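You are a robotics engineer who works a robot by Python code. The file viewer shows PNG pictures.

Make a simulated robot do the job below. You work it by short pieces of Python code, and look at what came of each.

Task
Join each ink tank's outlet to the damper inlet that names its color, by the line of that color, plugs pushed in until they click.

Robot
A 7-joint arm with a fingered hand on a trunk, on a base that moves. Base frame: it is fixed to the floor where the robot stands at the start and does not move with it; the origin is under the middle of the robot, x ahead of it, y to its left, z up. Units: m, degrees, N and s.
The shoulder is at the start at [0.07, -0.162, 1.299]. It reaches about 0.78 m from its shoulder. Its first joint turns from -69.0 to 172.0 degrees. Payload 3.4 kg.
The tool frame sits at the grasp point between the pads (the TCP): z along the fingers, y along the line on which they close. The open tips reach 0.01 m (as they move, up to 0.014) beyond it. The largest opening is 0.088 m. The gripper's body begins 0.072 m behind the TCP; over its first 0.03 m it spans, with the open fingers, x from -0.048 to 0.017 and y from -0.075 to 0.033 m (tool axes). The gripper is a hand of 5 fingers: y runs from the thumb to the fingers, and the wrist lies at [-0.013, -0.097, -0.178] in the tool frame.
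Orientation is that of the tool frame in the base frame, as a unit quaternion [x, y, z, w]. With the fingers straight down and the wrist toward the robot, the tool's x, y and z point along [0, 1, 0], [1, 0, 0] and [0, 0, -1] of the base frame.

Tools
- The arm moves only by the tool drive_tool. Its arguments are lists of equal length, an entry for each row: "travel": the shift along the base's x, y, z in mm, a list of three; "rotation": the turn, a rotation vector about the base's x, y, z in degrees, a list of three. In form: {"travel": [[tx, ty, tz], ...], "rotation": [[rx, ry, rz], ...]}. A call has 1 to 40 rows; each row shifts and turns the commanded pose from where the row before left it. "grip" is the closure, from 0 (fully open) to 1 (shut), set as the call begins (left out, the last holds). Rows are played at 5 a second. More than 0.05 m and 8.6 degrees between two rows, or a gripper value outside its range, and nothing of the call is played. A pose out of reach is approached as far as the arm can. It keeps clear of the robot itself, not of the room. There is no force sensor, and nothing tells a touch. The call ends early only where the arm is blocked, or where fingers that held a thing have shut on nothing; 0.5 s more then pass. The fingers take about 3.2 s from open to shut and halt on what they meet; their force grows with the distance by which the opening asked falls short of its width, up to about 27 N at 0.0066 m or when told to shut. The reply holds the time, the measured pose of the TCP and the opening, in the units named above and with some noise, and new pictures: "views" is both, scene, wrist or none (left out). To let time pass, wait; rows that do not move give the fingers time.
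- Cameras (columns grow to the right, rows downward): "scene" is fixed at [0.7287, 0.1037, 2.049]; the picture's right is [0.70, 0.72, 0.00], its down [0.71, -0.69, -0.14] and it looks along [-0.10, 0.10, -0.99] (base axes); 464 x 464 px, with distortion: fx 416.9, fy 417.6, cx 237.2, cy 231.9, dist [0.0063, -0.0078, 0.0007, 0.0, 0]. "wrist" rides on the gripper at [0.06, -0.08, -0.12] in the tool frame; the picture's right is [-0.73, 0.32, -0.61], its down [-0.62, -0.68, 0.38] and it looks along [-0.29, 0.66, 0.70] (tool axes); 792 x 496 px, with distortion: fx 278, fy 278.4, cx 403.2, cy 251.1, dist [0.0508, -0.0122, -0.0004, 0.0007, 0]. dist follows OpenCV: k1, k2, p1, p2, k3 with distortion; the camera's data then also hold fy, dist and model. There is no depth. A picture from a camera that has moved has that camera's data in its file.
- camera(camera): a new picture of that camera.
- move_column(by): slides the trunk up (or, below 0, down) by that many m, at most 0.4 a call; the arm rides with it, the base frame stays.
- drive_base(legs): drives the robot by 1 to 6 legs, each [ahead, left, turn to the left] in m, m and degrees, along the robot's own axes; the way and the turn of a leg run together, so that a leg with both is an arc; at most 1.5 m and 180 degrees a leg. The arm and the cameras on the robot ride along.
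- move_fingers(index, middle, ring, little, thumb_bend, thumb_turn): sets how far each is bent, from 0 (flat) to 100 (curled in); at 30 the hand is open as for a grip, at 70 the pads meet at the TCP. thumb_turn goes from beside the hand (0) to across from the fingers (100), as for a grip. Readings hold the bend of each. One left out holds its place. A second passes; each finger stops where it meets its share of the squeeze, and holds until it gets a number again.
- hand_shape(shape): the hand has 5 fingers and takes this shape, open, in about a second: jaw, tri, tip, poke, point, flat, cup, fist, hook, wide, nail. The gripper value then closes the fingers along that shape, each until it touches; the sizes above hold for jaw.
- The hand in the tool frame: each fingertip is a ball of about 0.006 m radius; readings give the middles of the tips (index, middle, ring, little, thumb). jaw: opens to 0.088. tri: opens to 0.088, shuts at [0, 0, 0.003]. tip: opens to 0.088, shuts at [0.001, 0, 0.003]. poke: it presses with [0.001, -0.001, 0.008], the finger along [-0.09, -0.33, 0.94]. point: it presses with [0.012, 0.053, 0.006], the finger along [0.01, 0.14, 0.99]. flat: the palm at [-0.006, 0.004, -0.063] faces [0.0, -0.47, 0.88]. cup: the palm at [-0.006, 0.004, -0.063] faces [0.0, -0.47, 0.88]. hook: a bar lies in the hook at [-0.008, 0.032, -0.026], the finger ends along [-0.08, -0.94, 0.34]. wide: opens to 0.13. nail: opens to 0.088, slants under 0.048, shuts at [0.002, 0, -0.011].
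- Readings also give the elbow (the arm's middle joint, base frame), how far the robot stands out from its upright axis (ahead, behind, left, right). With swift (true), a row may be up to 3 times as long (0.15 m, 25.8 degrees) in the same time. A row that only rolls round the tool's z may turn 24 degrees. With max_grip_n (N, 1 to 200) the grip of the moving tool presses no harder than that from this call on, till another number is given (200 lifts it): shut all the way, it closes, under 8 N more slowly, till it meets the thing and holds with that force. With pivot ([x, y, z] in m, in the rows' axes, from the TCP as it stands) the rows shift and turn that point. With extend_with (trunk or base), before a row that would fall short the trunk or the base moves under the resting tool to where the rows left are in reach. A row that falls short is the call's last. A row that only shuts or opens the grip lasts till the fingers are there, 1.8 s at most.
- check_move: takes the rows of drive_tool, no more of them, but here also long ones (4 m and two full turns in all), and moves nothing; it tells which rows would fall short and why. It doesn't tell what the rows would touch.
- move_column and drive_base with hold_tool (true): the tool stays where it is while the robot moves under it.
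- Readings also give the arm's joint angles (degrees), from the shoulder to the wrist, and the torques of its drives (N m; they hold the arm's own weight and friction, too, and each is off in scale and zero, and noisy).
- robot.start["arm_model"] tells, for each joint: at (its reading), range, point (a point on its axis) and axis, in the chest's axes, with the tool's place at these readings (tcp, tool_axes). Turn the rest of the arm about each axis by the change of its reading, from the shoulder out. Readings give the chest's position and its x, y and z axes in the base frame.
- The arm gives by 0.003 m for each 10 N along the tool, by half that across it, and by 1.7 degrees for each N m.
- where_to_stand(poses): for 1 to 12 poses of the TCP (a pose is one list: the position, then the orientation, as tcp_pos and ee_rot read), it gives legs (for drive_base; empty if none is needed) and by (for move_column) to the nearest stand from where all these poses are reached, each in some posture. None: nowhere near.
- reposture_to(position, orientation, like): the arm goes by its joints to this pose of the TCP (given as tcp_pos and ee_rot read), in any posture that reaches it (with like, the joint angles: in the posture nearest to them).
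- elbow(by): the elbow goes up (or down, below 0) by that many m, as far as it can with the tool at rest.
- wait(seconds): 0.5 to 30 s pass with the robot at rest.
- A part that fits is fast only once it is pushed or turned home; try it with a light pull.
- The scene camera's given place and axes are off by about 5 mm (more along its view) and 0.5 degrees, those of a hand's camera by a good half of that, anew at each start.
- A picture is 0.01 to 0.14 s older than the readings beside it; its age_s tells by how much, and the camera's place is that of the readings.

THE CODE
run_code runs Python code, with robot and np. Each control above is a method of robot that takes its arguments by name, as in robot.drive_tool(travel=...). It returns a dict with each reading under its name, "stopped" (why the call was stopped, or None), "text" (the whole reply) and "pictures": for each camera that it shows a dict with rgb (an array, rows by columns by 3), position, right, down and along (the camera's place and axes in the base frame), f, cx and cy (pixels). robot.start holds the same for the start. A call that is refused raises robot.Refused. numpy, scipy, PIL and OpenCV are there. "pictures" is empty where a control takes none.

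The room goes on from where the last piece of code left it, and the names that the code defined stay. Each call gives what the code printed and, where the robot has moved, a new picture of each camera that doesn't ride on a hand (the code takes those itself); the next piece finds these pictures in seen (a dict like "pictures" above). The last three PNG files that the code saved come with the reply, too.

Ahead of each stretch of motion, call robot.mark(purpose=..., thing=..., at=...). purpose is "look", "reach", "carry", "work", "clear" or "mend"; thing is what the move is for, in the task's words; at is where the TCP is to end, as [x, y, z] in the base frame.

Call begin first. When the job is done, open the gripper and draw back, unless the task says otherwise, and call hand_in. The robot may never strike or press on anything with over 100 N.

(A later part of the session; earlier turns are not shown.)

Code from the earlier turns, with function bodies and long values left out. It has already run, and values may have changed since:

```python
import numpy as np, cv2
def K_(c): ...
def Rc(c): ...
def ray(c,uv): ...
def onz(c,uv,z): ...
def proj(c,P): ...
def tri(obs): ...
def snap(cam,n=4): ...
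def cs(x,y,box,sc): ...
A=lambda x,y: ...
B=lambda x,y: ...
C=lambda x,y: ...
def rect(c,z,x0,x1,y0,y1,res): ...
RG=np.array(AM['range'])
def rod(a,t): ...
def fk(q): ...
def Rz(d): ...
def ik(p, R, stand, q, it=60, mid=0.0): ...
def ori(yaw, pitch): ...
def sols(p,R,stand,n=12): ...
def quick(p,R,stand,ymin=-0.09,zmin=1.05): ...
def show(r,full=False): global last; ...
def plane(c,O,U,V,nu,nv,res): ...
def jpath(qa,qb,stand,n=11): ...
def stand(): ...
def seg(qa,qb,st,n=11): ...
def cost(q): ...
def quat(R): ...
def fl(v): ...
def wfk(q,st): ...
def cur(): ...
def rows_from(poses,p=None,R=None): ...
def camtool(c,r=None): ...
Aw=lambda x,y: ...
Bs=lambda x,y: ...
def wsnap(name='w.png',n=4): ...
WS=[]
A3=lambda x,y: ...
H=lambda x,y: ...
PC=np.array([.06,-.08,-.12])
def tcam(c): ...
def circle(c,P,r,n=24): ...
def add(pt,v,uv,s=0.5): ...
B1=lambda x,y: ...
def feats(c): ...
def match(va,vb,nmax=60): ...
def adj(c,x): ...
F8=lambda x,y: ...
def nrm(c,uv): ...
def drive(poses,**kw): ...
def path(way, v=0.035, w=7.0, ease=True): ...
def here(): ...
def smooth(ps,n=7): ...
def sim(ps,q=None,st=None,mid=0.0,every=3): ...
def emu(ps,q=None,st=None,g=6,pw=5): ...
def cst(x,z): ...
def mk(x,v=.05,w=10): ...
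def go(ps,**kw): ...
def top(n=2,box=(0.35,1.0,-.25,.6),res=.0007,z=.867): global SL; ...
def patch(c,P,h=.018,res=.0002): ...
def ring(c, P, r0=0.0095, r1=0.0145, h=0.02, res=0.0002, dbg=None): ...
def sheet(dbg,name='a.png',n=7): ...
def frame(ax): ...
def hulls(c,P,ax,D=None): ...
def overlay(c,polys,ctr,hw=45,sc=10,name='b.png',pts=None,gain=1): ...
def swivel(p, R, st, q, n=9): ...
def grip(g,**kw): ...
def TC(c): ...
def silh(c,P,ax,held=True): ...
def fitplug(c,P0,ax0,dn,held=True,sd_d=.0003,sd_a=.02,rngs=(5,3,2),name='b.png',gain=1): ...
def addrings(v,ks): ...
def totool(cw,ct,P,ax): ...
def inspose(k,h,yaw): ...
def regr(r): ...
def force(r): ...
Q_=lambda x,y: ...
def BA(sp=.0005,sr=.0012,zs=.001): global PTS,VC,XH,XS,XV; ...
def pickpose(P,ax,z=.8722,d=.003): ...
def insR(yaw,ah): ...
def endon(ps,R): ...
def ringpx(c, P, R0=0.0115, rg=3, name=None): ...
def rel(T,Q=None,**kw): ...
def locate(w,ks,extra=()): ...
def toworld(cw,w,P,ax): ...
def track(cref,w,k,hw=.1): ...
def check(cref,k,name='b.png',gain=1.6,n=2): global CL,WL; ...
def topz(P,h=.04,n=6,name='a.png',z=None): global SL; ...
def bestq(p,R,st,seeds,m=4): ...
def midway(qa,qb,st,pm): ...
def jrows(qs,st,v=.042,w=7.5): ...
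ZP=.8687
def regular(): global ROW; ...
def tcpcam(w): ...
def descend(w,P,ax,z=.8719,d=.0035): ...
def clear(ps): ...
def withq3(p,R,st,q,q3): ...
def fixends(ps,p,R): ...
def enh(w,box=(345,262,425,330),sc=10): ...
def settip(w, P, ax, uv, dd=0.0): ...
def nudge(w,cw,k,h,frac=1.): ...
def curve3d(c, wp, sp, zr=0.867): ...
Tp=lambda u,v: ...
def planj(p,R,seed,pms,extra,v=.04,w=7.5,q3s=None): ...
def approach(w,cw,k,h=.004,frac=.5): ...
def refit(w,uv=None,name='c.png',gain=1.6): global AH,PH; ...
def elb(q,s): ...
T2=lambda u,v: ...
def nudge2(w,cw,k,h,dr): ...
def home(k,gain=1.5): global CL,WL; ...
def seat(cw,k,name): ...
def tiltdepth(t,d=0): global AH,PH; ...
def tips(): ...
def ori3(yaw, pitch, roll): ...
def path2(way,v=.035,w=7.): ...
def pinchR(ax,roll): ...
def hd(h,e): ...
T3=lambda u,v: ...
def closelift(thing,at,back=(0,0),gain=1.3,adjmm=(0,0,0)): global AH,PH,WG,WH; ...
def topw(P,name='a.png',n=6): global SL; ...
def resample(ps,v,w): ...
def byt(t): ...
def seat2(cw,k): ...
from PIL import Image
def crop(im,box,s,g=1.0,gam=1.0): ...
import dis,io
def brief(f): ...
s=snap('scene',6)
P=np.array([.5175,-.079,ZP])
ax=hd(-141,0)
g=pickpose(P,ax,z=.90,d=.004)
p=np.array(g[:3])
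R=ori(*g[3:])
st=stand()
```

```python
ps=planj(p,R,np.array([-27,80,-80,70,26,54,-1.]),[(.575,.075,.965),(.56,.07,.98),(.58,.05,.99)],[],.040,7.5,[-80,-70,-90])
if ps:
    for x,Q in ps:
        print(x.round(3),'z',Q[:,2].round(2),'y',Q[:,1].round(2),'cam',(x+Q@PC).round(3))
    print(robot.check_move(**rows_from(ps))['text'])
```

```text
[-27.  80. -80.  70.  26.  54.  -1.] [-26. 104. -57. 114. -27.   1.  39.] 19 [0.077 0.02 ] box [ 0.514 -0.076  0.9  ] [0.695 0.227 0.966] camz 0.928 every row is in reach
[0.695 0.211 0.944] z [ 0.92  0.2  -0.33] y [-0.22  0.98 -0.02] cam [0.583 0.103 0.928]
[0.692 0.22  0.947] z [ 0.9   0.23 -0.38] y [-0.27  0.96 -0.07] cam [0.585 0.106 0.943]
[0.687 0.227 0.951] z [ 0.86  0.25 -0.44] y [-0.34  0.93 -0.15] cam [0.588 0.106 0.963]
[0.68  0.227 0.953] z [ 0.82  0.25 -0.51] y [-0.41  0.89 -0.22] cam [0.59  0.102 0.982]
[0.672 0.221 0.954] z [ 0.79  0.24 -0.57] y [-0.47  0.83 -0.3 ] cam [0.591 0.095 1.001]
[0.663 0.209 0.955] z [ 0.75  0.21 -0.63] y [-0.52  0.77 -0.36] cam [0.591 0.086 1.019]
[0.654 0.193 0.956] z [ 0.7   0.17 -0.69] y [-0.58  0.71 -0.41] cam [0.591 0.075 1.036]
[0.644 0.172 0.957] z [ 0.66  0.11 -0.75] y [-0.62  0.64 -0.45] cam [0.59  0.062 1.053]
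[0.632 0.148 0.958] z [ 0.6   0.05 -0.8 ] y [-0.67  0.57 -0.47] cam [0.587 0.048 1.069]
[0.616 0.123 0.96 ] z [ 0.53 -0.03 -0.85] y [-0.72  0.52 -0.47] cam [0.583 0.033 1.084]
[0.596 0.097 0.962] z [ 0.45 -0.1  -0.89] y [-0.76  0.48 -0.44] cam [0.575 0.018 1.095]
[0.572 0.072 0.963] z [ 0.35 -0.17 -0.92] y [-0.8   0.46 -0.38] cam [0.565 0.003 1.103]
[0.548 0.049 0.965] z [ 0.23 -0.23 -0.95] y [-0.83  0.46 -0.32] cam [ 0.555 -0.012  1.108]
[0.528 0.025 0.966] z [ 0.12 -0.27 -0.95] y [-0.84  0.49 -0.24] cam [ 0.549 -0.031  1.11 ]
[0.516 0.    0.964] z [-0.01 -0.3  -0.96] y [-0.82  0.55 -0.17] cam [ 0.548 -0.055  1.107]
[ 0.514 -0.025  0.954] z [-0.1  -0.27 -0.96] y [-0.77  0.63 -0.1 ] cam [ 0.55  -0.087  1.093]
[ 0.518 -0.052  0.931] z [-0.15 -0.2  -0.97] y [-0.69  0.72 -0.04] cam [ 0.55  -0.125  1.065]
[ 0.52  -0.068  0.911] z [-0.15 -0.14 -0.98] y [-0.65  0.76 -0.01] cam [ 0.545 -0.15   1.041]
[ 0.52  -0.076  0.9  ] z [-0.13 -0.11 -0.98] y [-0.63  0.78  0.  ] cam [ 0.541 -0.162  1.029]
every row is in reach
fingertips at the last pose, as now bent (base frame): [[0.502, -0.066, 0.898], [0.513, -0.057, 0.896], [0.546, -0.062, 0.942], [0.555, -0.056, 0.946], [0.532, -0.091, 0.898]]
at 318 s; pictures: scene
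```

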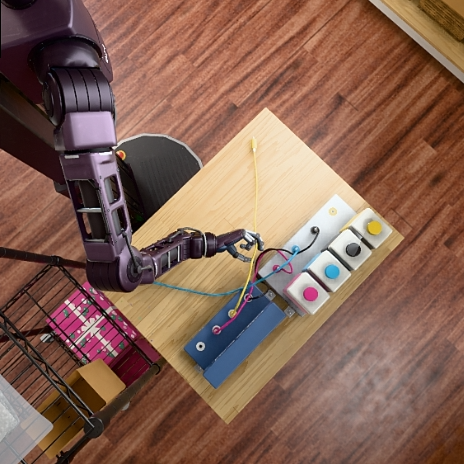

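```python
qn=np.array(last['joint angles'])
q1=withq3(np.array([.655,.16,.94]),ori(106,-62),st,qn,-42);print(q1.round(0))
qg=withq3(p,R,st,np.array([-27,80,-80,70,26,54,-1.]),-80)
qm=midway(q1,qg,st,np.array([.575,.045,.955]));print(qm.round(0))
ps=fixends(jrows([qn,q1,qm,qg],st,.036,7.5),p,R)
for x,Q in ps:
    print(x.round(3),'z',Q[:,2].round(2),'y',Q[:,1].round(2),'cam',(x+Q@PC).round(3))
print(clear(ps),robot.check_move(**rows_from(ps))['text'])
```

```text
[-39.  73. -42.  95. -83. -61.  87.]
[-28. 102. -59. 112. -27.   1.  44.]
[0.69  0.195 0.937] z [ 0.93  0.18 -0.34] y [-0.18  0.98  0.02] cam [0.573 0.093 0.919]
[0.677 0.176 0.932] z [ 0.9   0.18 -0.39] y [-0.17  0.98  0.05] cam [0.558 0.075 0.92 ]
[0.658 0.161 0.936] z [ 0.86  0.23 -0.46] y [-0.25  0.97  0.01] cam [0.548 0.05  0.936]
[0.655 0.159 0.938] z [ 0.83  0.23 -0.51] y [-0.31  0.95 -0.08] cam [0.553 0.042 0.953]
[0.658 0.155 0.935] z [ 0.81  0.2  -0.56] y [-0.35  0.92 -0.18] cam [0.561 0.037 0.967]
[0.66  0.149 0.933] z [ 0.78  0.15 -0.6 ] y [-0.39  0.88 -0.28] cam [0.567 0.033 0.982]
[0.659 0.139 0.931] z [ 0.75  0.1  -0.65] y [-0.42  0.83 -0.36] cam [0.572 0.028 0.998]
[0.655 0.128 0.932] z [ 0.72  0.05 -0.7 ] y [-0.47  0.77 -0.43] cam [0.575 0.022 1.015]
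[0.648 0.114 0.934] z [ 0.67 -0.01 -0.74] y [-0.52  0.71 -0.48] cam [0.577 0.017 1.033]
[0.637 0.099 0.937] z [ 0.61 -0.07 -0.79] y [-0.57  0.64 -0.51] cam [0.577 0.011 1.051]
[0.622 0.083 0.942] z [ 0.54 -0.14 -0.83] y [-0.63  0.58 -0.51] cam [0.574 0.004 1.068]
[0.603 0.066 0.948] z [ 0.46 -0.19 -0.87] y [-0.69  0.54 -0.49] cam [ 0.57  -0.003  1.084]
[0.58  0.048 0.953] z [ 0.36 -0.25 -0.9 ] y [-0.74  0.51 -0.44] cam [ 0.562 -0.012  1.096]
[0.554 0.029 0.955] z [ 0.24 -0.29 -0.92] y [-0.78  0.5  -0.37] cam [ 0.553 -0.024  1.102]
[0.532 0.009 0.958] z [ 0.12 -0.33 -0.94] y [-0.8   0.52 -0.29] cam [ 0.547 -0.04   1.105]
[ 0.517 -0.011  0.957] z [-0.01 -0.34 -0.94] y [-0.8   0.57 -0.2 ] cam [ 0.545 -0.061  1.102]
[ 0.512 -0.033  0.948] z [-0.11 -0.3  -0.95] y [-0.75  0.65 -0.12] cam [ 0.547 -0.091  1.089]
[ 0.516 -0.055  0.928] z [-0.16 -0.22 -0.96] y [-0.69  0.72 -0.05] cam [ 0.547 -0.126  1.063]
[ 0.519 -0.069  0.91 ] z [-0.15 -0.15 -0.98] y [-0.65  0.76 -0.01] cam [ 0.544 -0.151  1.041]
[ 0.52  -0.076  0.9  ] z [-0.13 -0.11 -0.98] y [-0.63  0.78  0.  ] cam [ 0.541 -0.162  1.029]
[0.077 0.02 ] every row is in reach
fingertips at the last pose, as now bent (base frame): [[0.501, -0.066, 0.898], [0.513, -0.057, 0.895], [0.546, -0.062, 0.941], [0.555, -0.056, 0.945], [0.532, -0.091, 0.898]]
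at 318 s; pictures: scene
```

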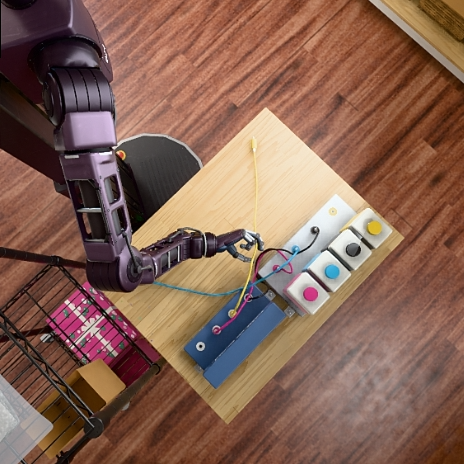

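```python
def smoothp(ps,it=6):
    X=np.array([cur()[0]]+[x for x,_ in ps])
    for _ in range(it):
        X[1:-4]=(X[:-5]+2*X[1:-4]+X[2:-3])/4
    return [(x,Q) for x,(_,Q) in zip(X[1:],ps)]
ps2=smoothp(ps,8)
print(np.array([x for x,_ in ps2]).round(3))
t=robot.check_move(**rows_from(ps2))['text'];print(t)
if 'every row' in t:
    robot.mark(purpose='reach',thing='cyan line, damper-end plug',at=fl([.52,-.076,.8713]))
    r=go(ps2[:8],grip=.62,max_grip_n=15)
    w=wsnap();top()
```

```text
[[ 0.686  0.192  0.939]
 [ 0.676  0.181  0.937]
 [ 0.669  0.17   0.936]
 [ 0.663  0.161  0.935]
 [ 0.66   0.153  0.934]
 [ 0.657  0.145  0.934]
 [ 0.654  0.135  0.934]
 [ 0.649  0.124  0.935]
 [ 0.641  0.111  0.936]
 [ 0.629  0.097  0.939]
 [ 0.615  0.081  0.943]
 [ 0.597  0.064  0.947]
 [ 0.578  0.046  0.95 ]
 [ 0.559  0.027  0.952]
 [ 0.542  0.008  0.952]
 [ 0.526 -0.012  0.951]
 [ 0.512 -0.033  0.948]
 [ 0.516 -0.055  0.928]
 [ 0.519 -0.069  0.91 ]
 [ 0.52  -0.076  0.9  ]]
every row is in reach
fingertips at the last pose, as now bent (base frame): [[0.501, -0.066, 0.898], [0.513, -0.057, 0.896], [0.546, -0.062, 0.942], [0.555, -0.056, 0.946], [0.532, -0.091, 0.898]]
{'stopped': None, 'time_s': 320.4, 'tcp_pos': [0.6478, 0.1246, 0.9338], 'finger_gap': 0.0336, 'joint angles': [-47.5, 92.2, -38.0, 107.2, -58.5, -36.2, 68.9], 'elbow': [0.6039, 0.0163, 1.3679], 'chest position': [0.1433, 0.1331, 1.3881]}
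at 320 s; pictures: scene, w.png, a.png
```

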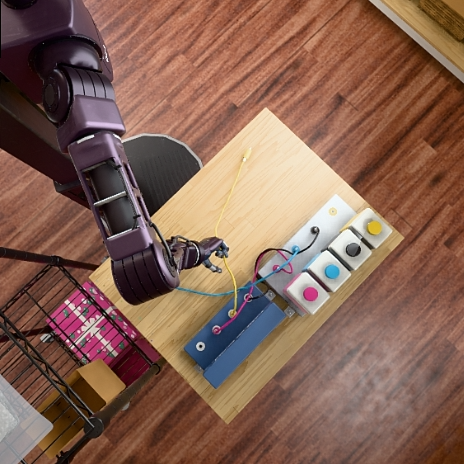

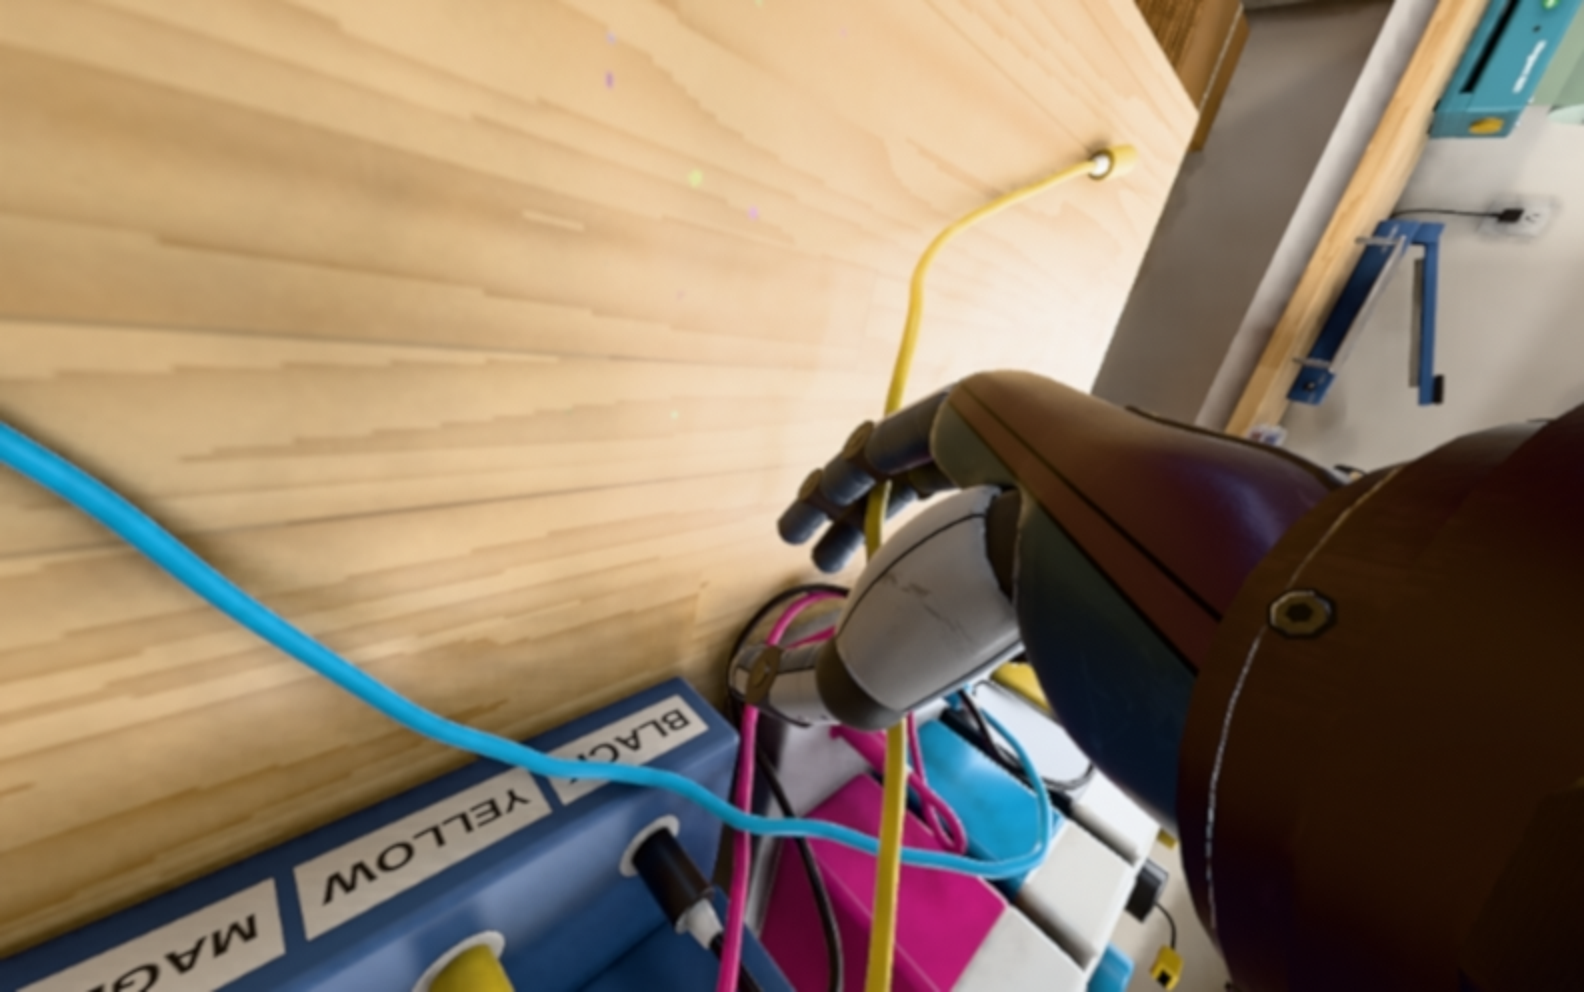

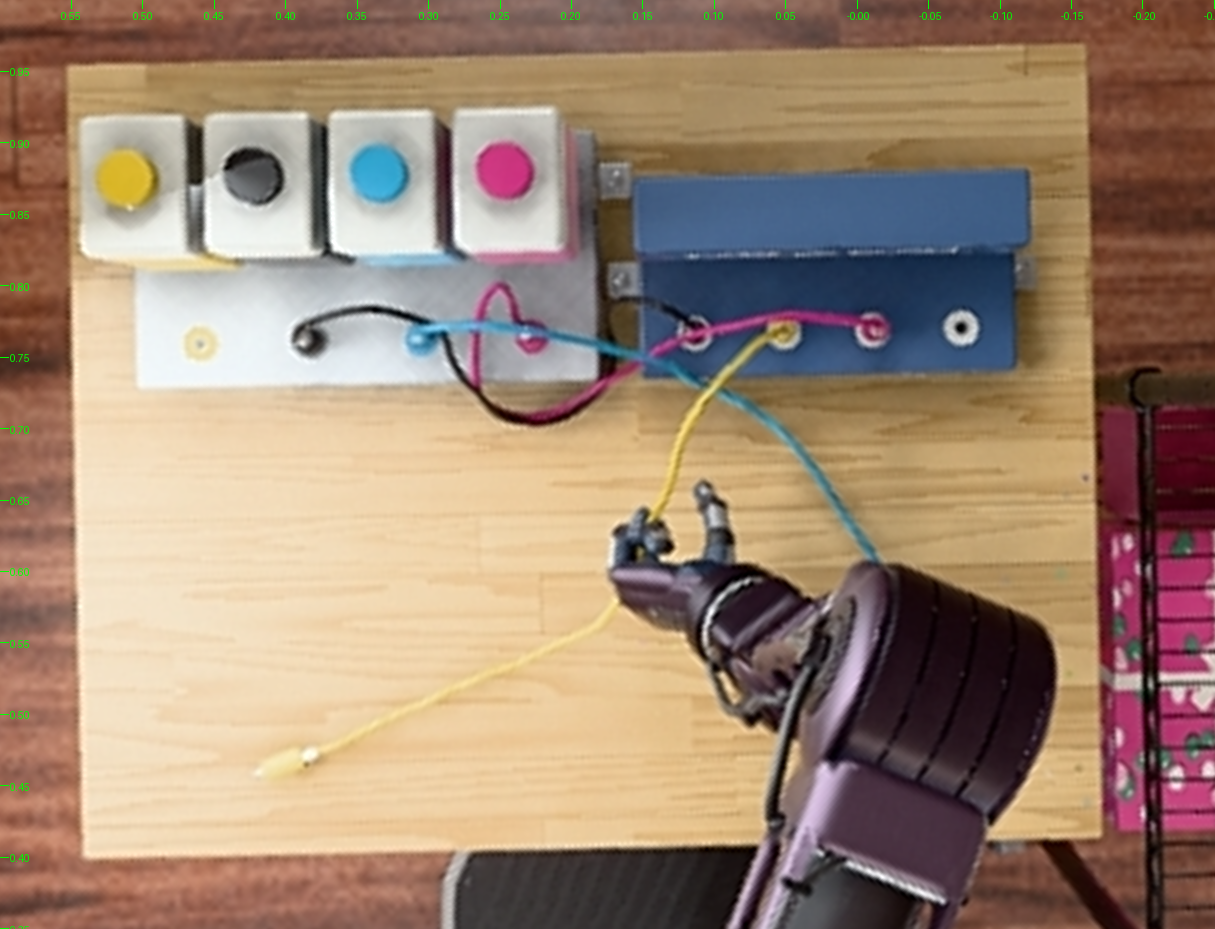

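```python
robot.mark(purpose='mend',thing='yellow line caught between two fingers',at=fl(cur()[0]))
r=robot.move_fingers(index=25,middle=92);show(r)
print(r['fingertips'],r['bend'])
w=wsnap();top()
```

```text
{'stopped': None, 'time_s': 321.7, 'tcp_pos': [0.6481, 0.1248, 0.9338], 'finger_gap': 0.0541, 'joint angles': [-47.4, 92.1, -38.0, 107.2, -58.6, -36.2, 68.9], 'elbow': [0.6039, 0.0163, 1.3679], 'chest position': [0.1433, 0.1329, 1.3881]}
[[0.0065, 0.0454, 0.0032], [-0.0082, 0.0023, -0.0068], [-0.021, -0.0064, -0.0464], [-0.0312, -0.0071, -0.0524], [-0.0004, -0.0228, 0.0016]] [35.0, 75.0, 95.0, 96.0, 55.0, 100.0]
at 324 s; pictures: scene, w.png, a.png
```

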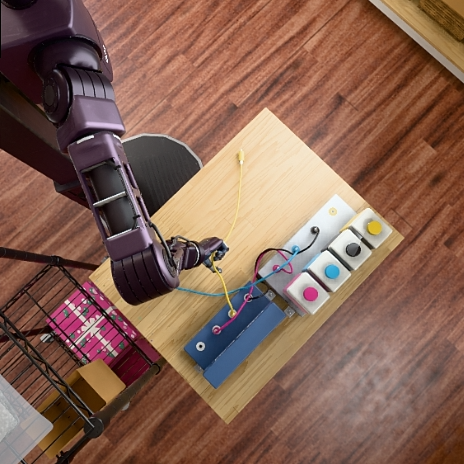

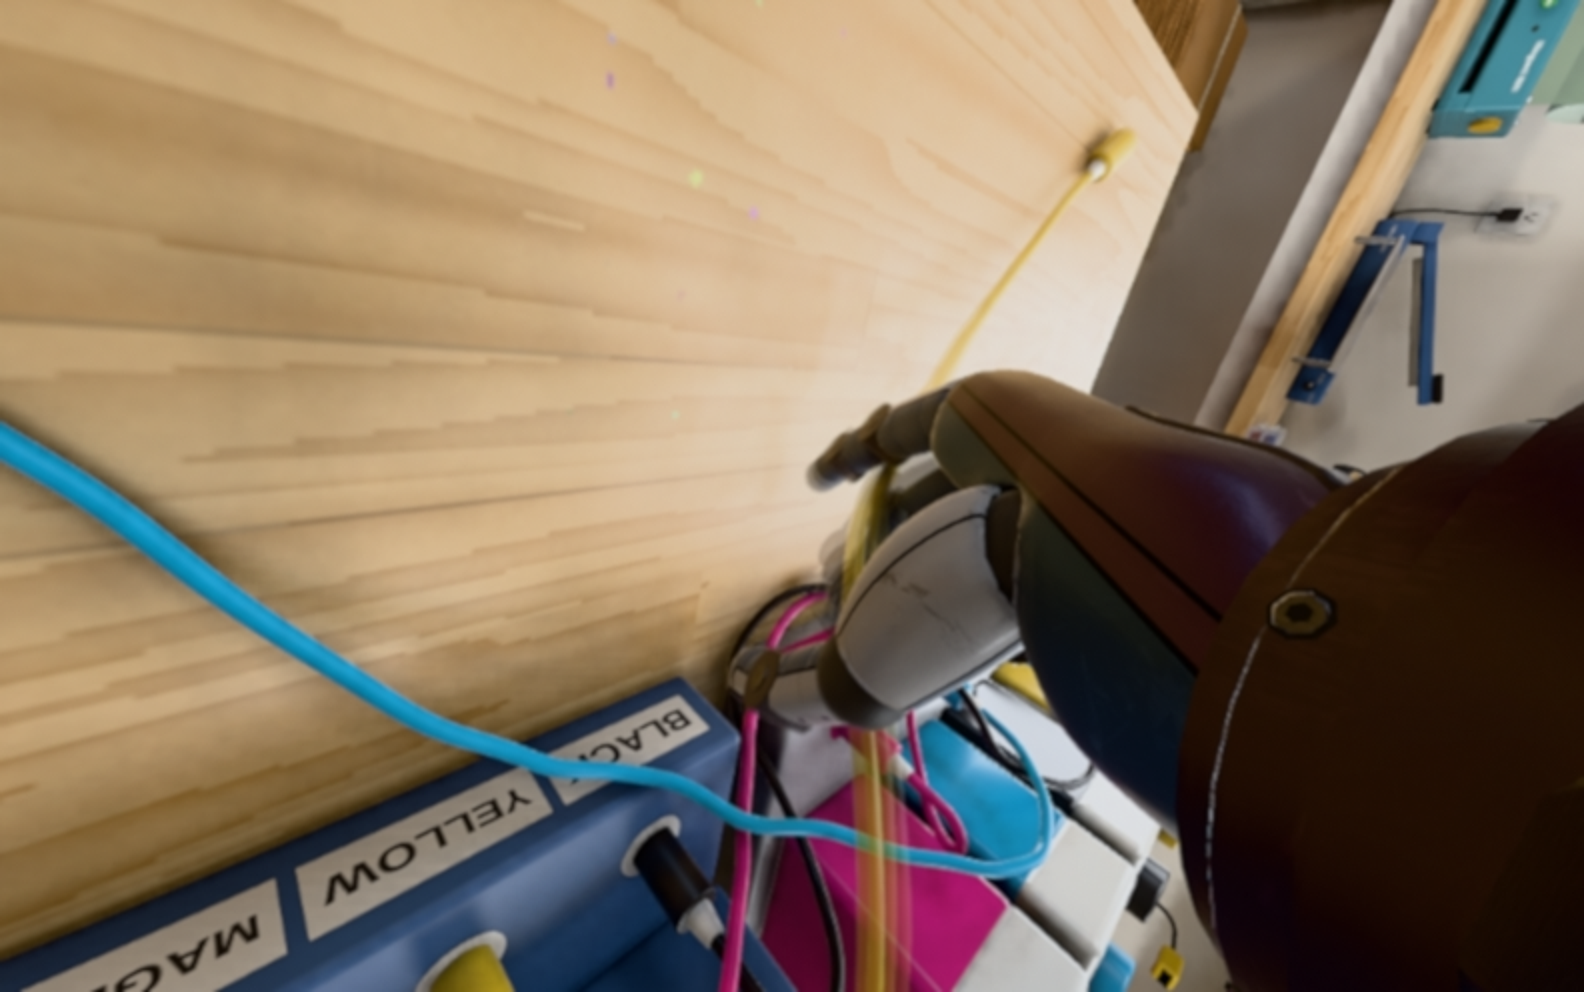

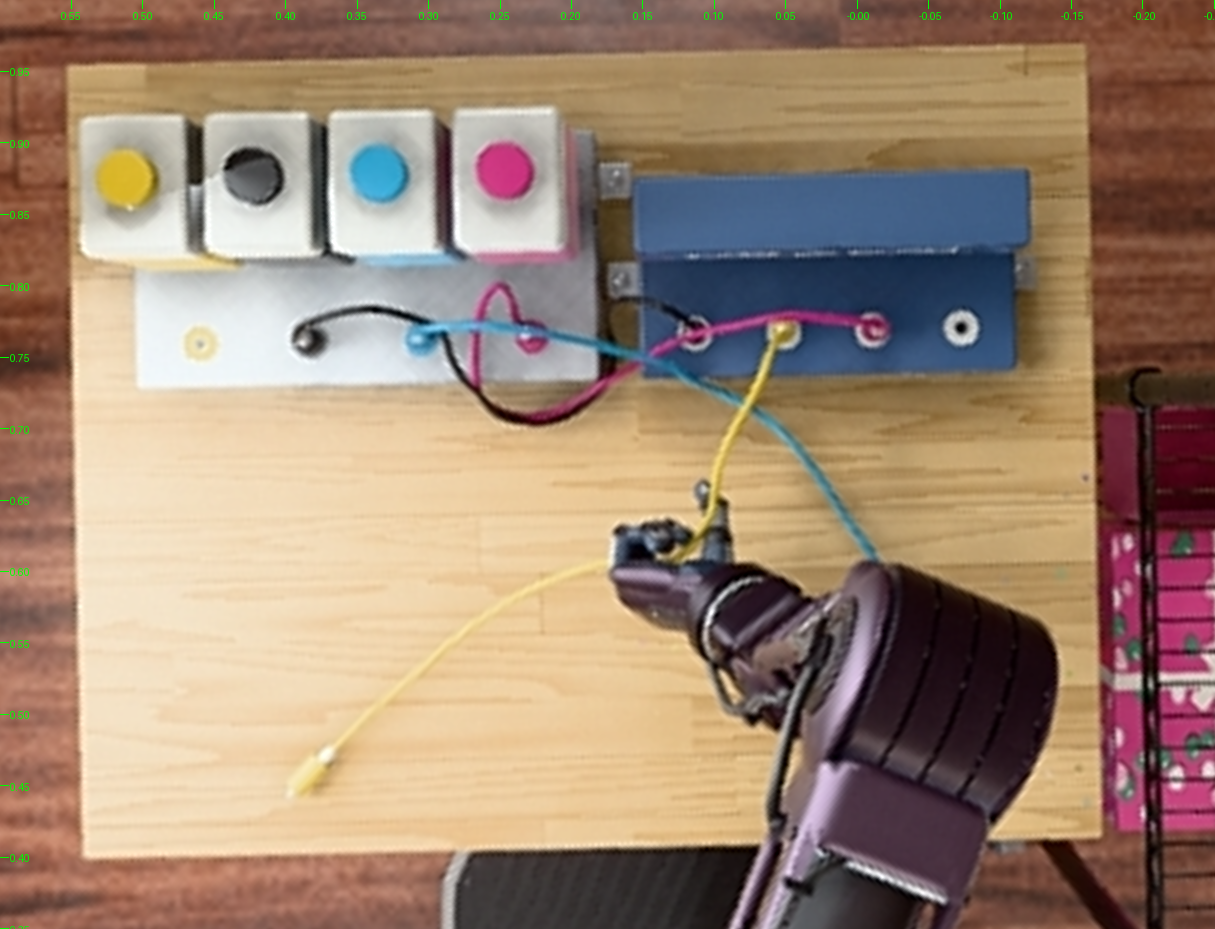

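```python
w=wsnap(n=6)
im=np.asarray(w['rgb']).astype(float)
Image.fromarray(crop(im,(360,160,530,380),5,1.1,.6)).save('b.png')
r=robot.camera(camera='scene');print(r.get('fingertips'),r.get('bend'), r['text'][:600])
topw(np.array([.61,.13,.96]))
```

```text
None None taken
at 324 s; pictures: w.png, b.png, a.png
```

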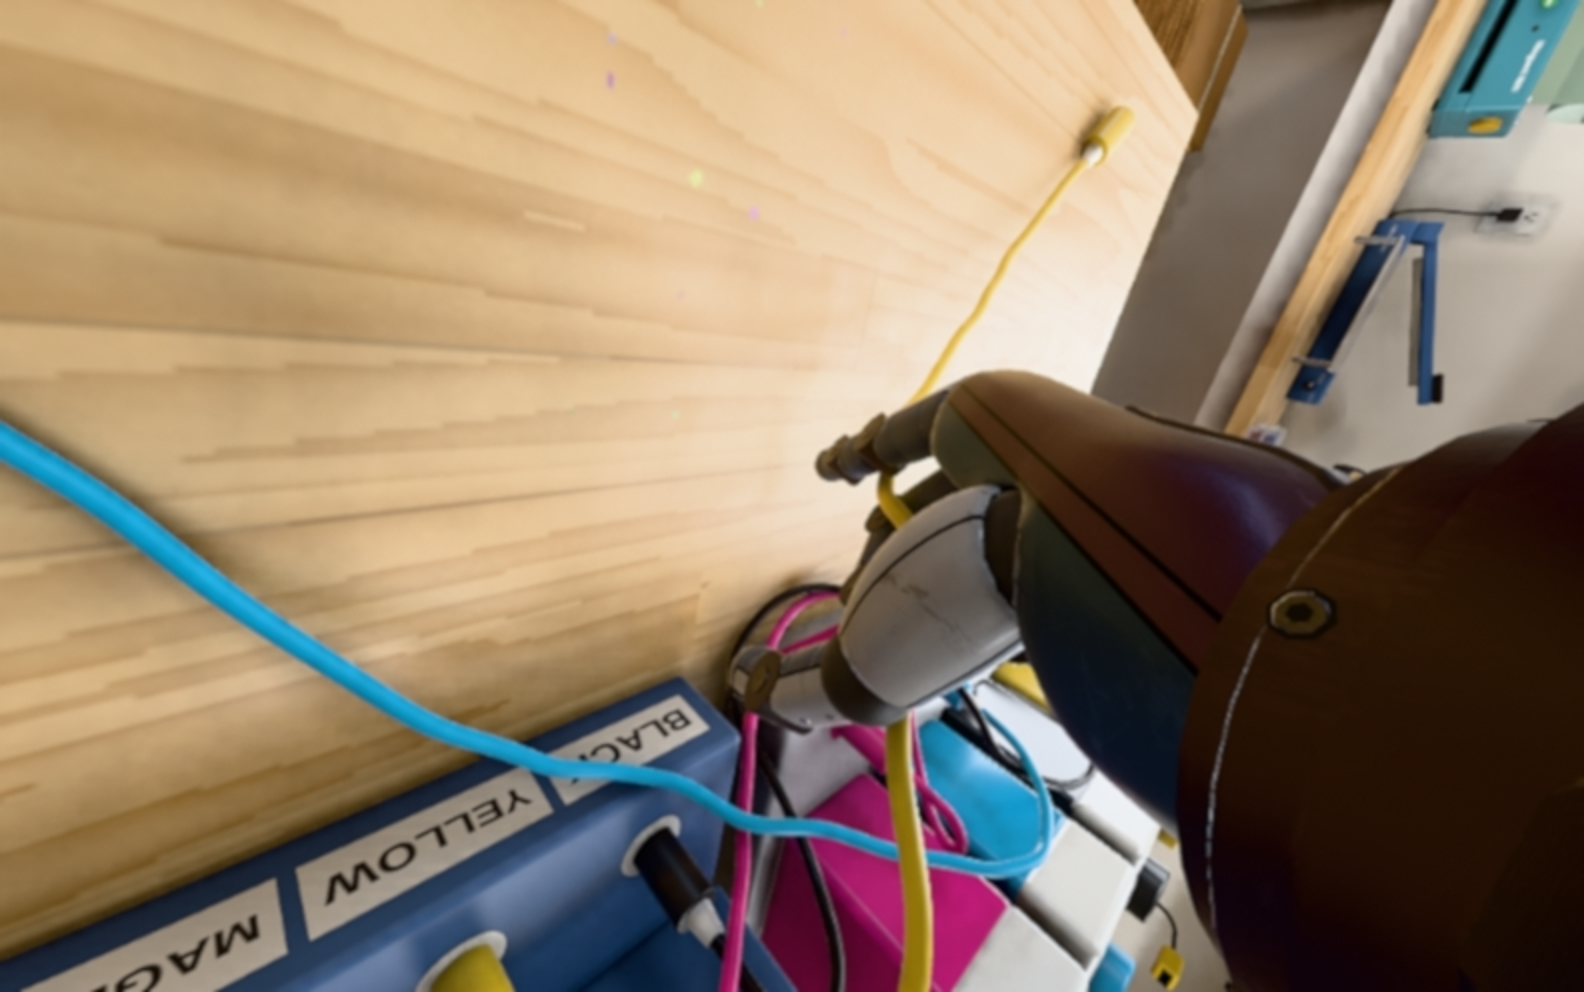

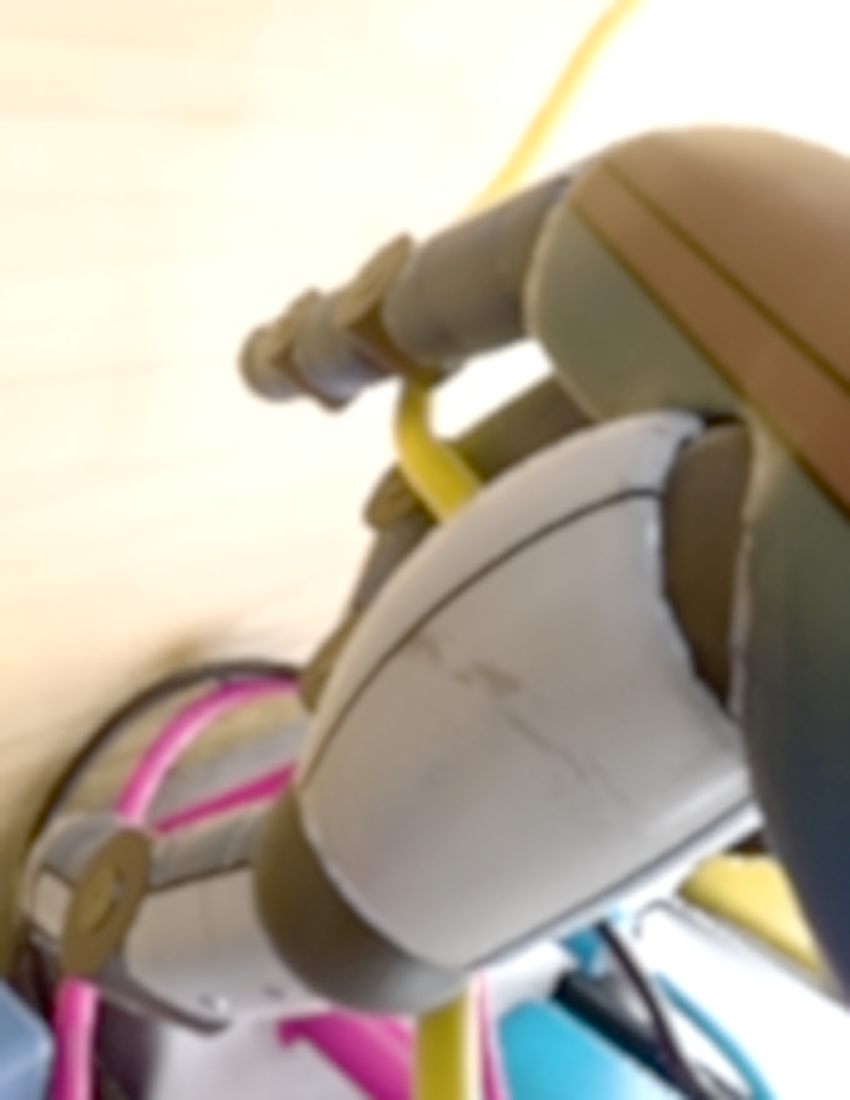

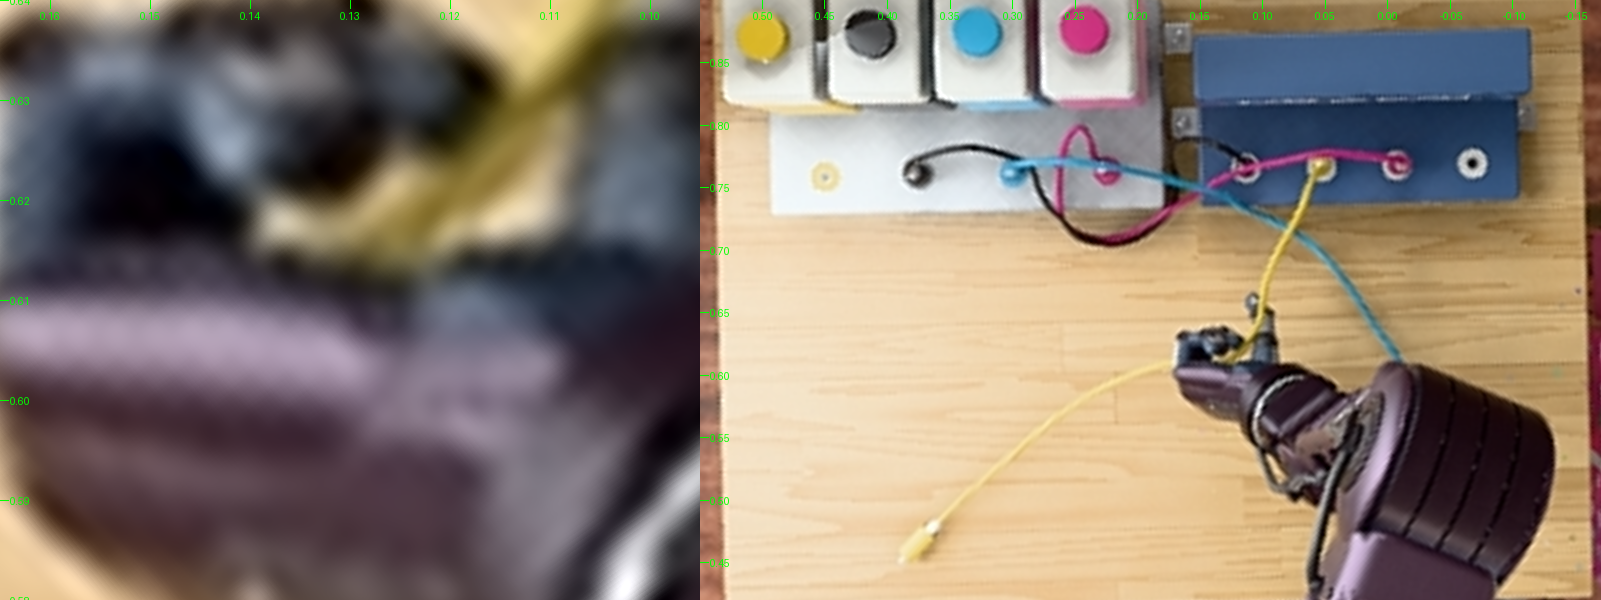

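```python
robot.mark(purpose='mend',thing='yellow line caught between two fingers',at=fl(cur()[0]))
r=robot.move_fingers(index=74,middle=12)
r=robot.wait(seconds=3);show(r)
print(r['fingertips'],r['bend'])
w=wsnap();top()
```

```text
{'stopped': None, 'time_s': 328.5, 'tcp_pos': [0.6481, 0.1248, 0.9338], 'finger_gap': 0.008, 'joint angles': [-47.4, 92.2, -38.0, 107.2, -58.6, -36.2, 69.0], 'elbow': [0.6039, 0.0163, 1.3679], 'chest position': [0.1433, 0.1329, 1.3881]}
[[0.0036, -0.0012, -0.0018], [-0.0092, 0.0661, -0.0024], [-0.021, -0.0064, -0.0464], [-0.0312, -0.0071, -0.0524], [-0.0005, -0.0227, 0.002]] [74.0, 19.0, 95.0, 96.0, 53.0, 100.0]
at 328 s; pictures: scene, w.png, a.png
```

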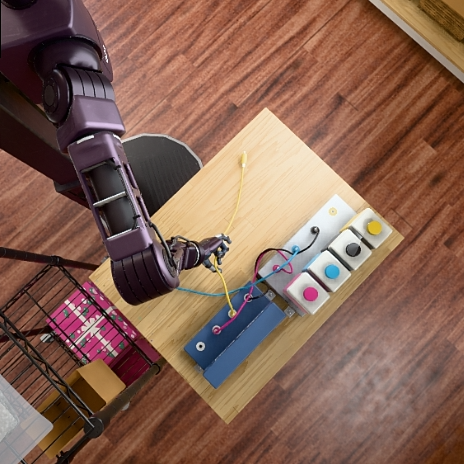

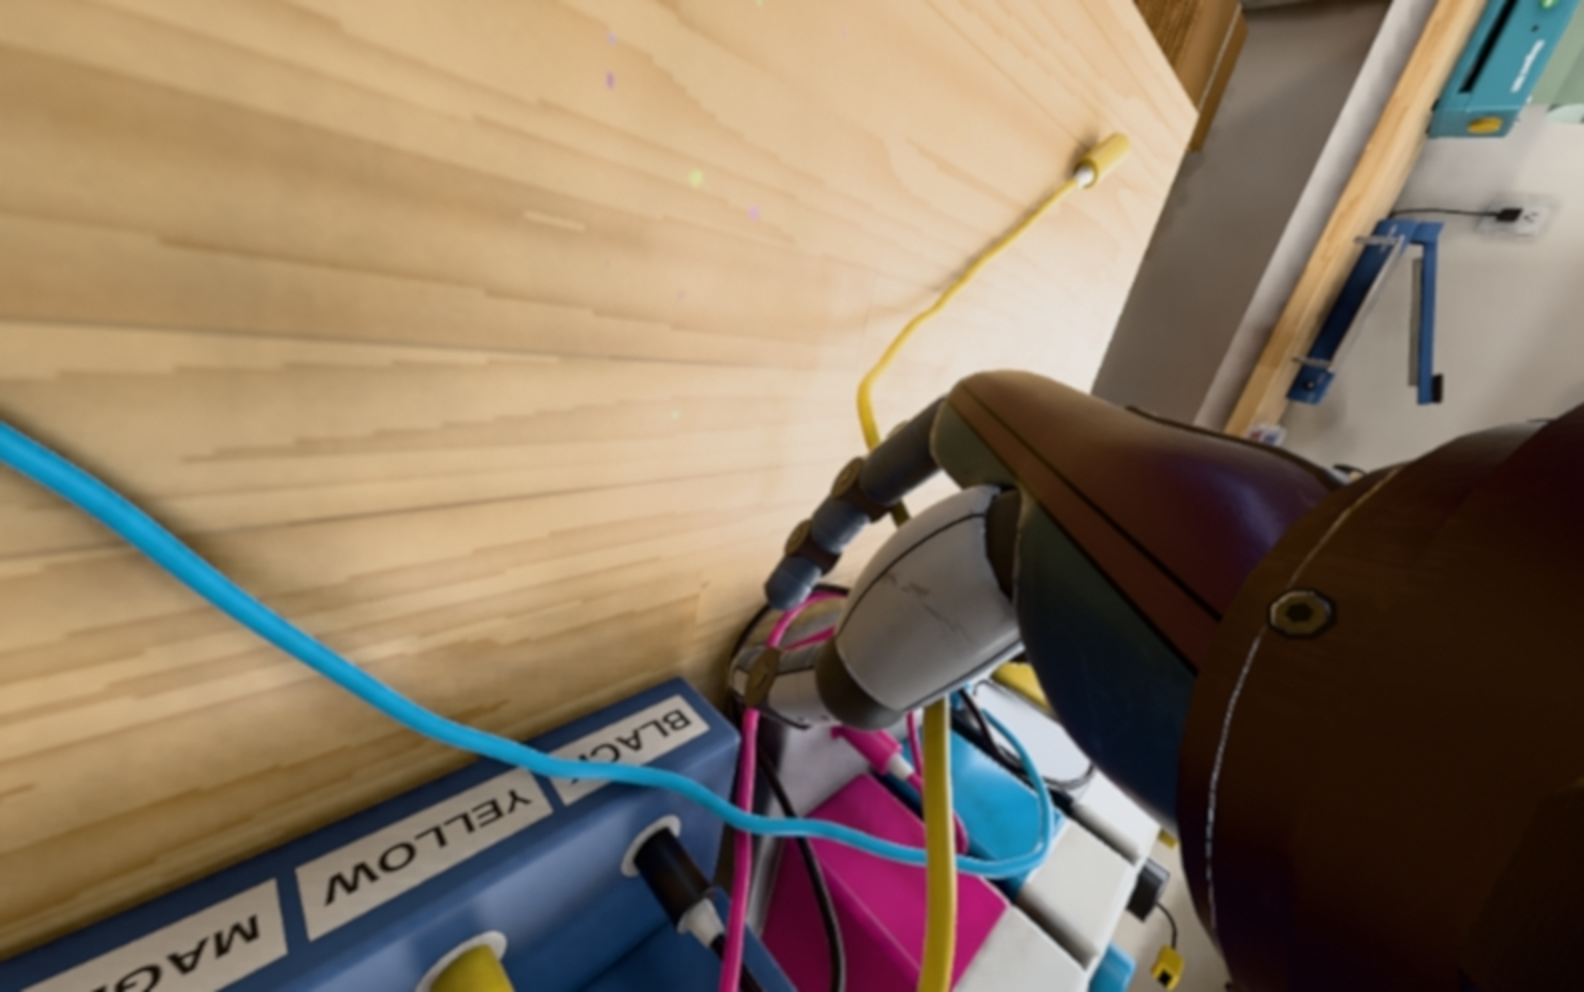

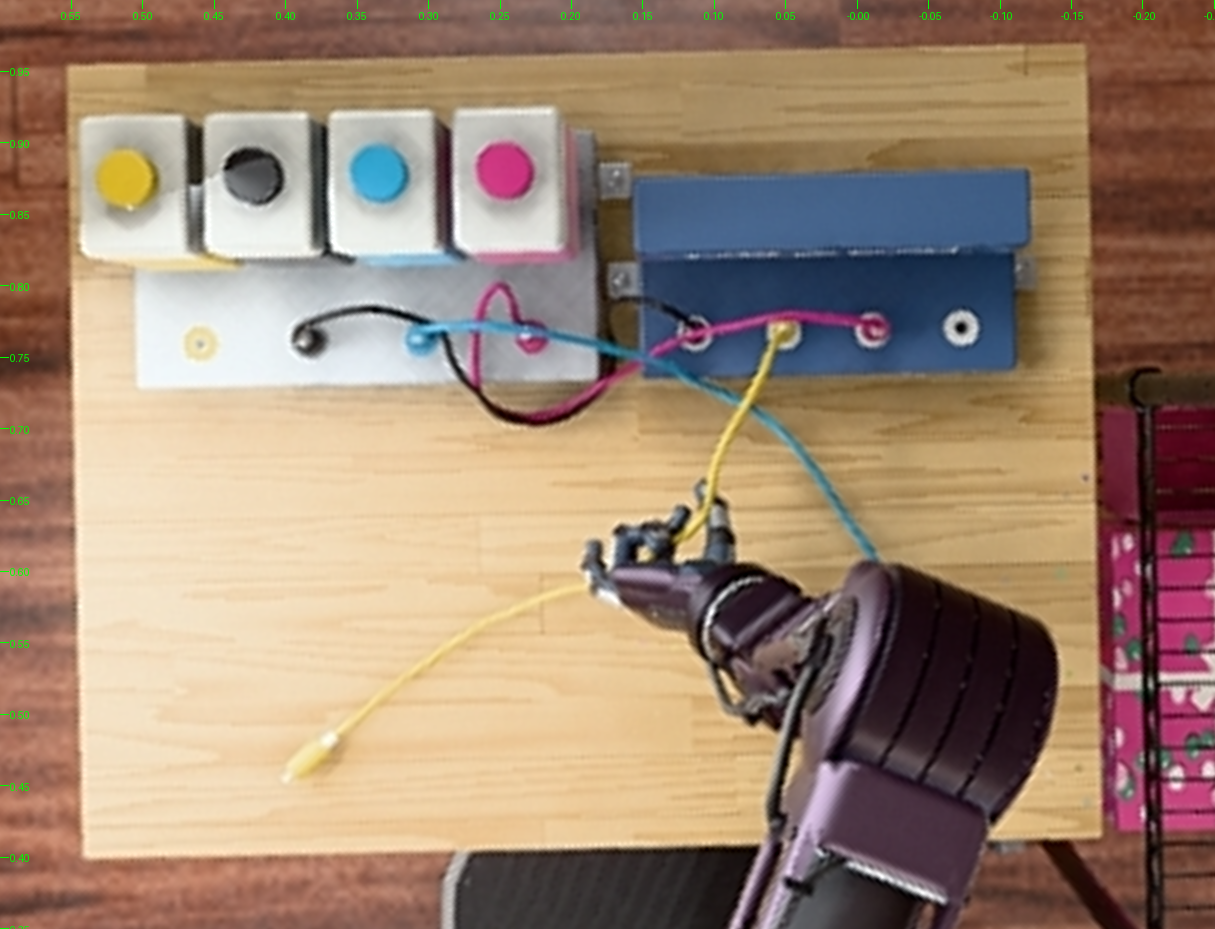

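```python
topw(np.array([.625,.13,.97]),'c.png')
r=robot.move_fingers(ring=25,little=25)
r=robot.wait(seconds=2.5);show(r)
print(r['fingertips'],r['bend'])
w=wsnap();top()
```

```text
{'stopped': None, 'time_s': 332.7, 'tcp_pos': [0.6481, 0.1248, 0.9338], 'finger_gap': 0.0081, 'joint angles': [-47.4, 92.2, -38.0, 107.2, -58.6, -36.2, 69.0], 'elbow': [0.6039, 0.0163, 1.3679], 'chest position': [0.1433, 0.1329, 1.3881]}
[[0.0036, -0.0012, -0.0018], [-0.0087, 0.0742, -0.0036], [-0.0227, 0.0369, -0.0038], [-0.0335, 0.0243, -0.0163], [-0.0005, -0.0227, 0.002]] [74.0, 12.0, 44.0, 58.0, 52.0, 100.0]
at 333 s; pictures: scene, c.png, w.png, a.png
```

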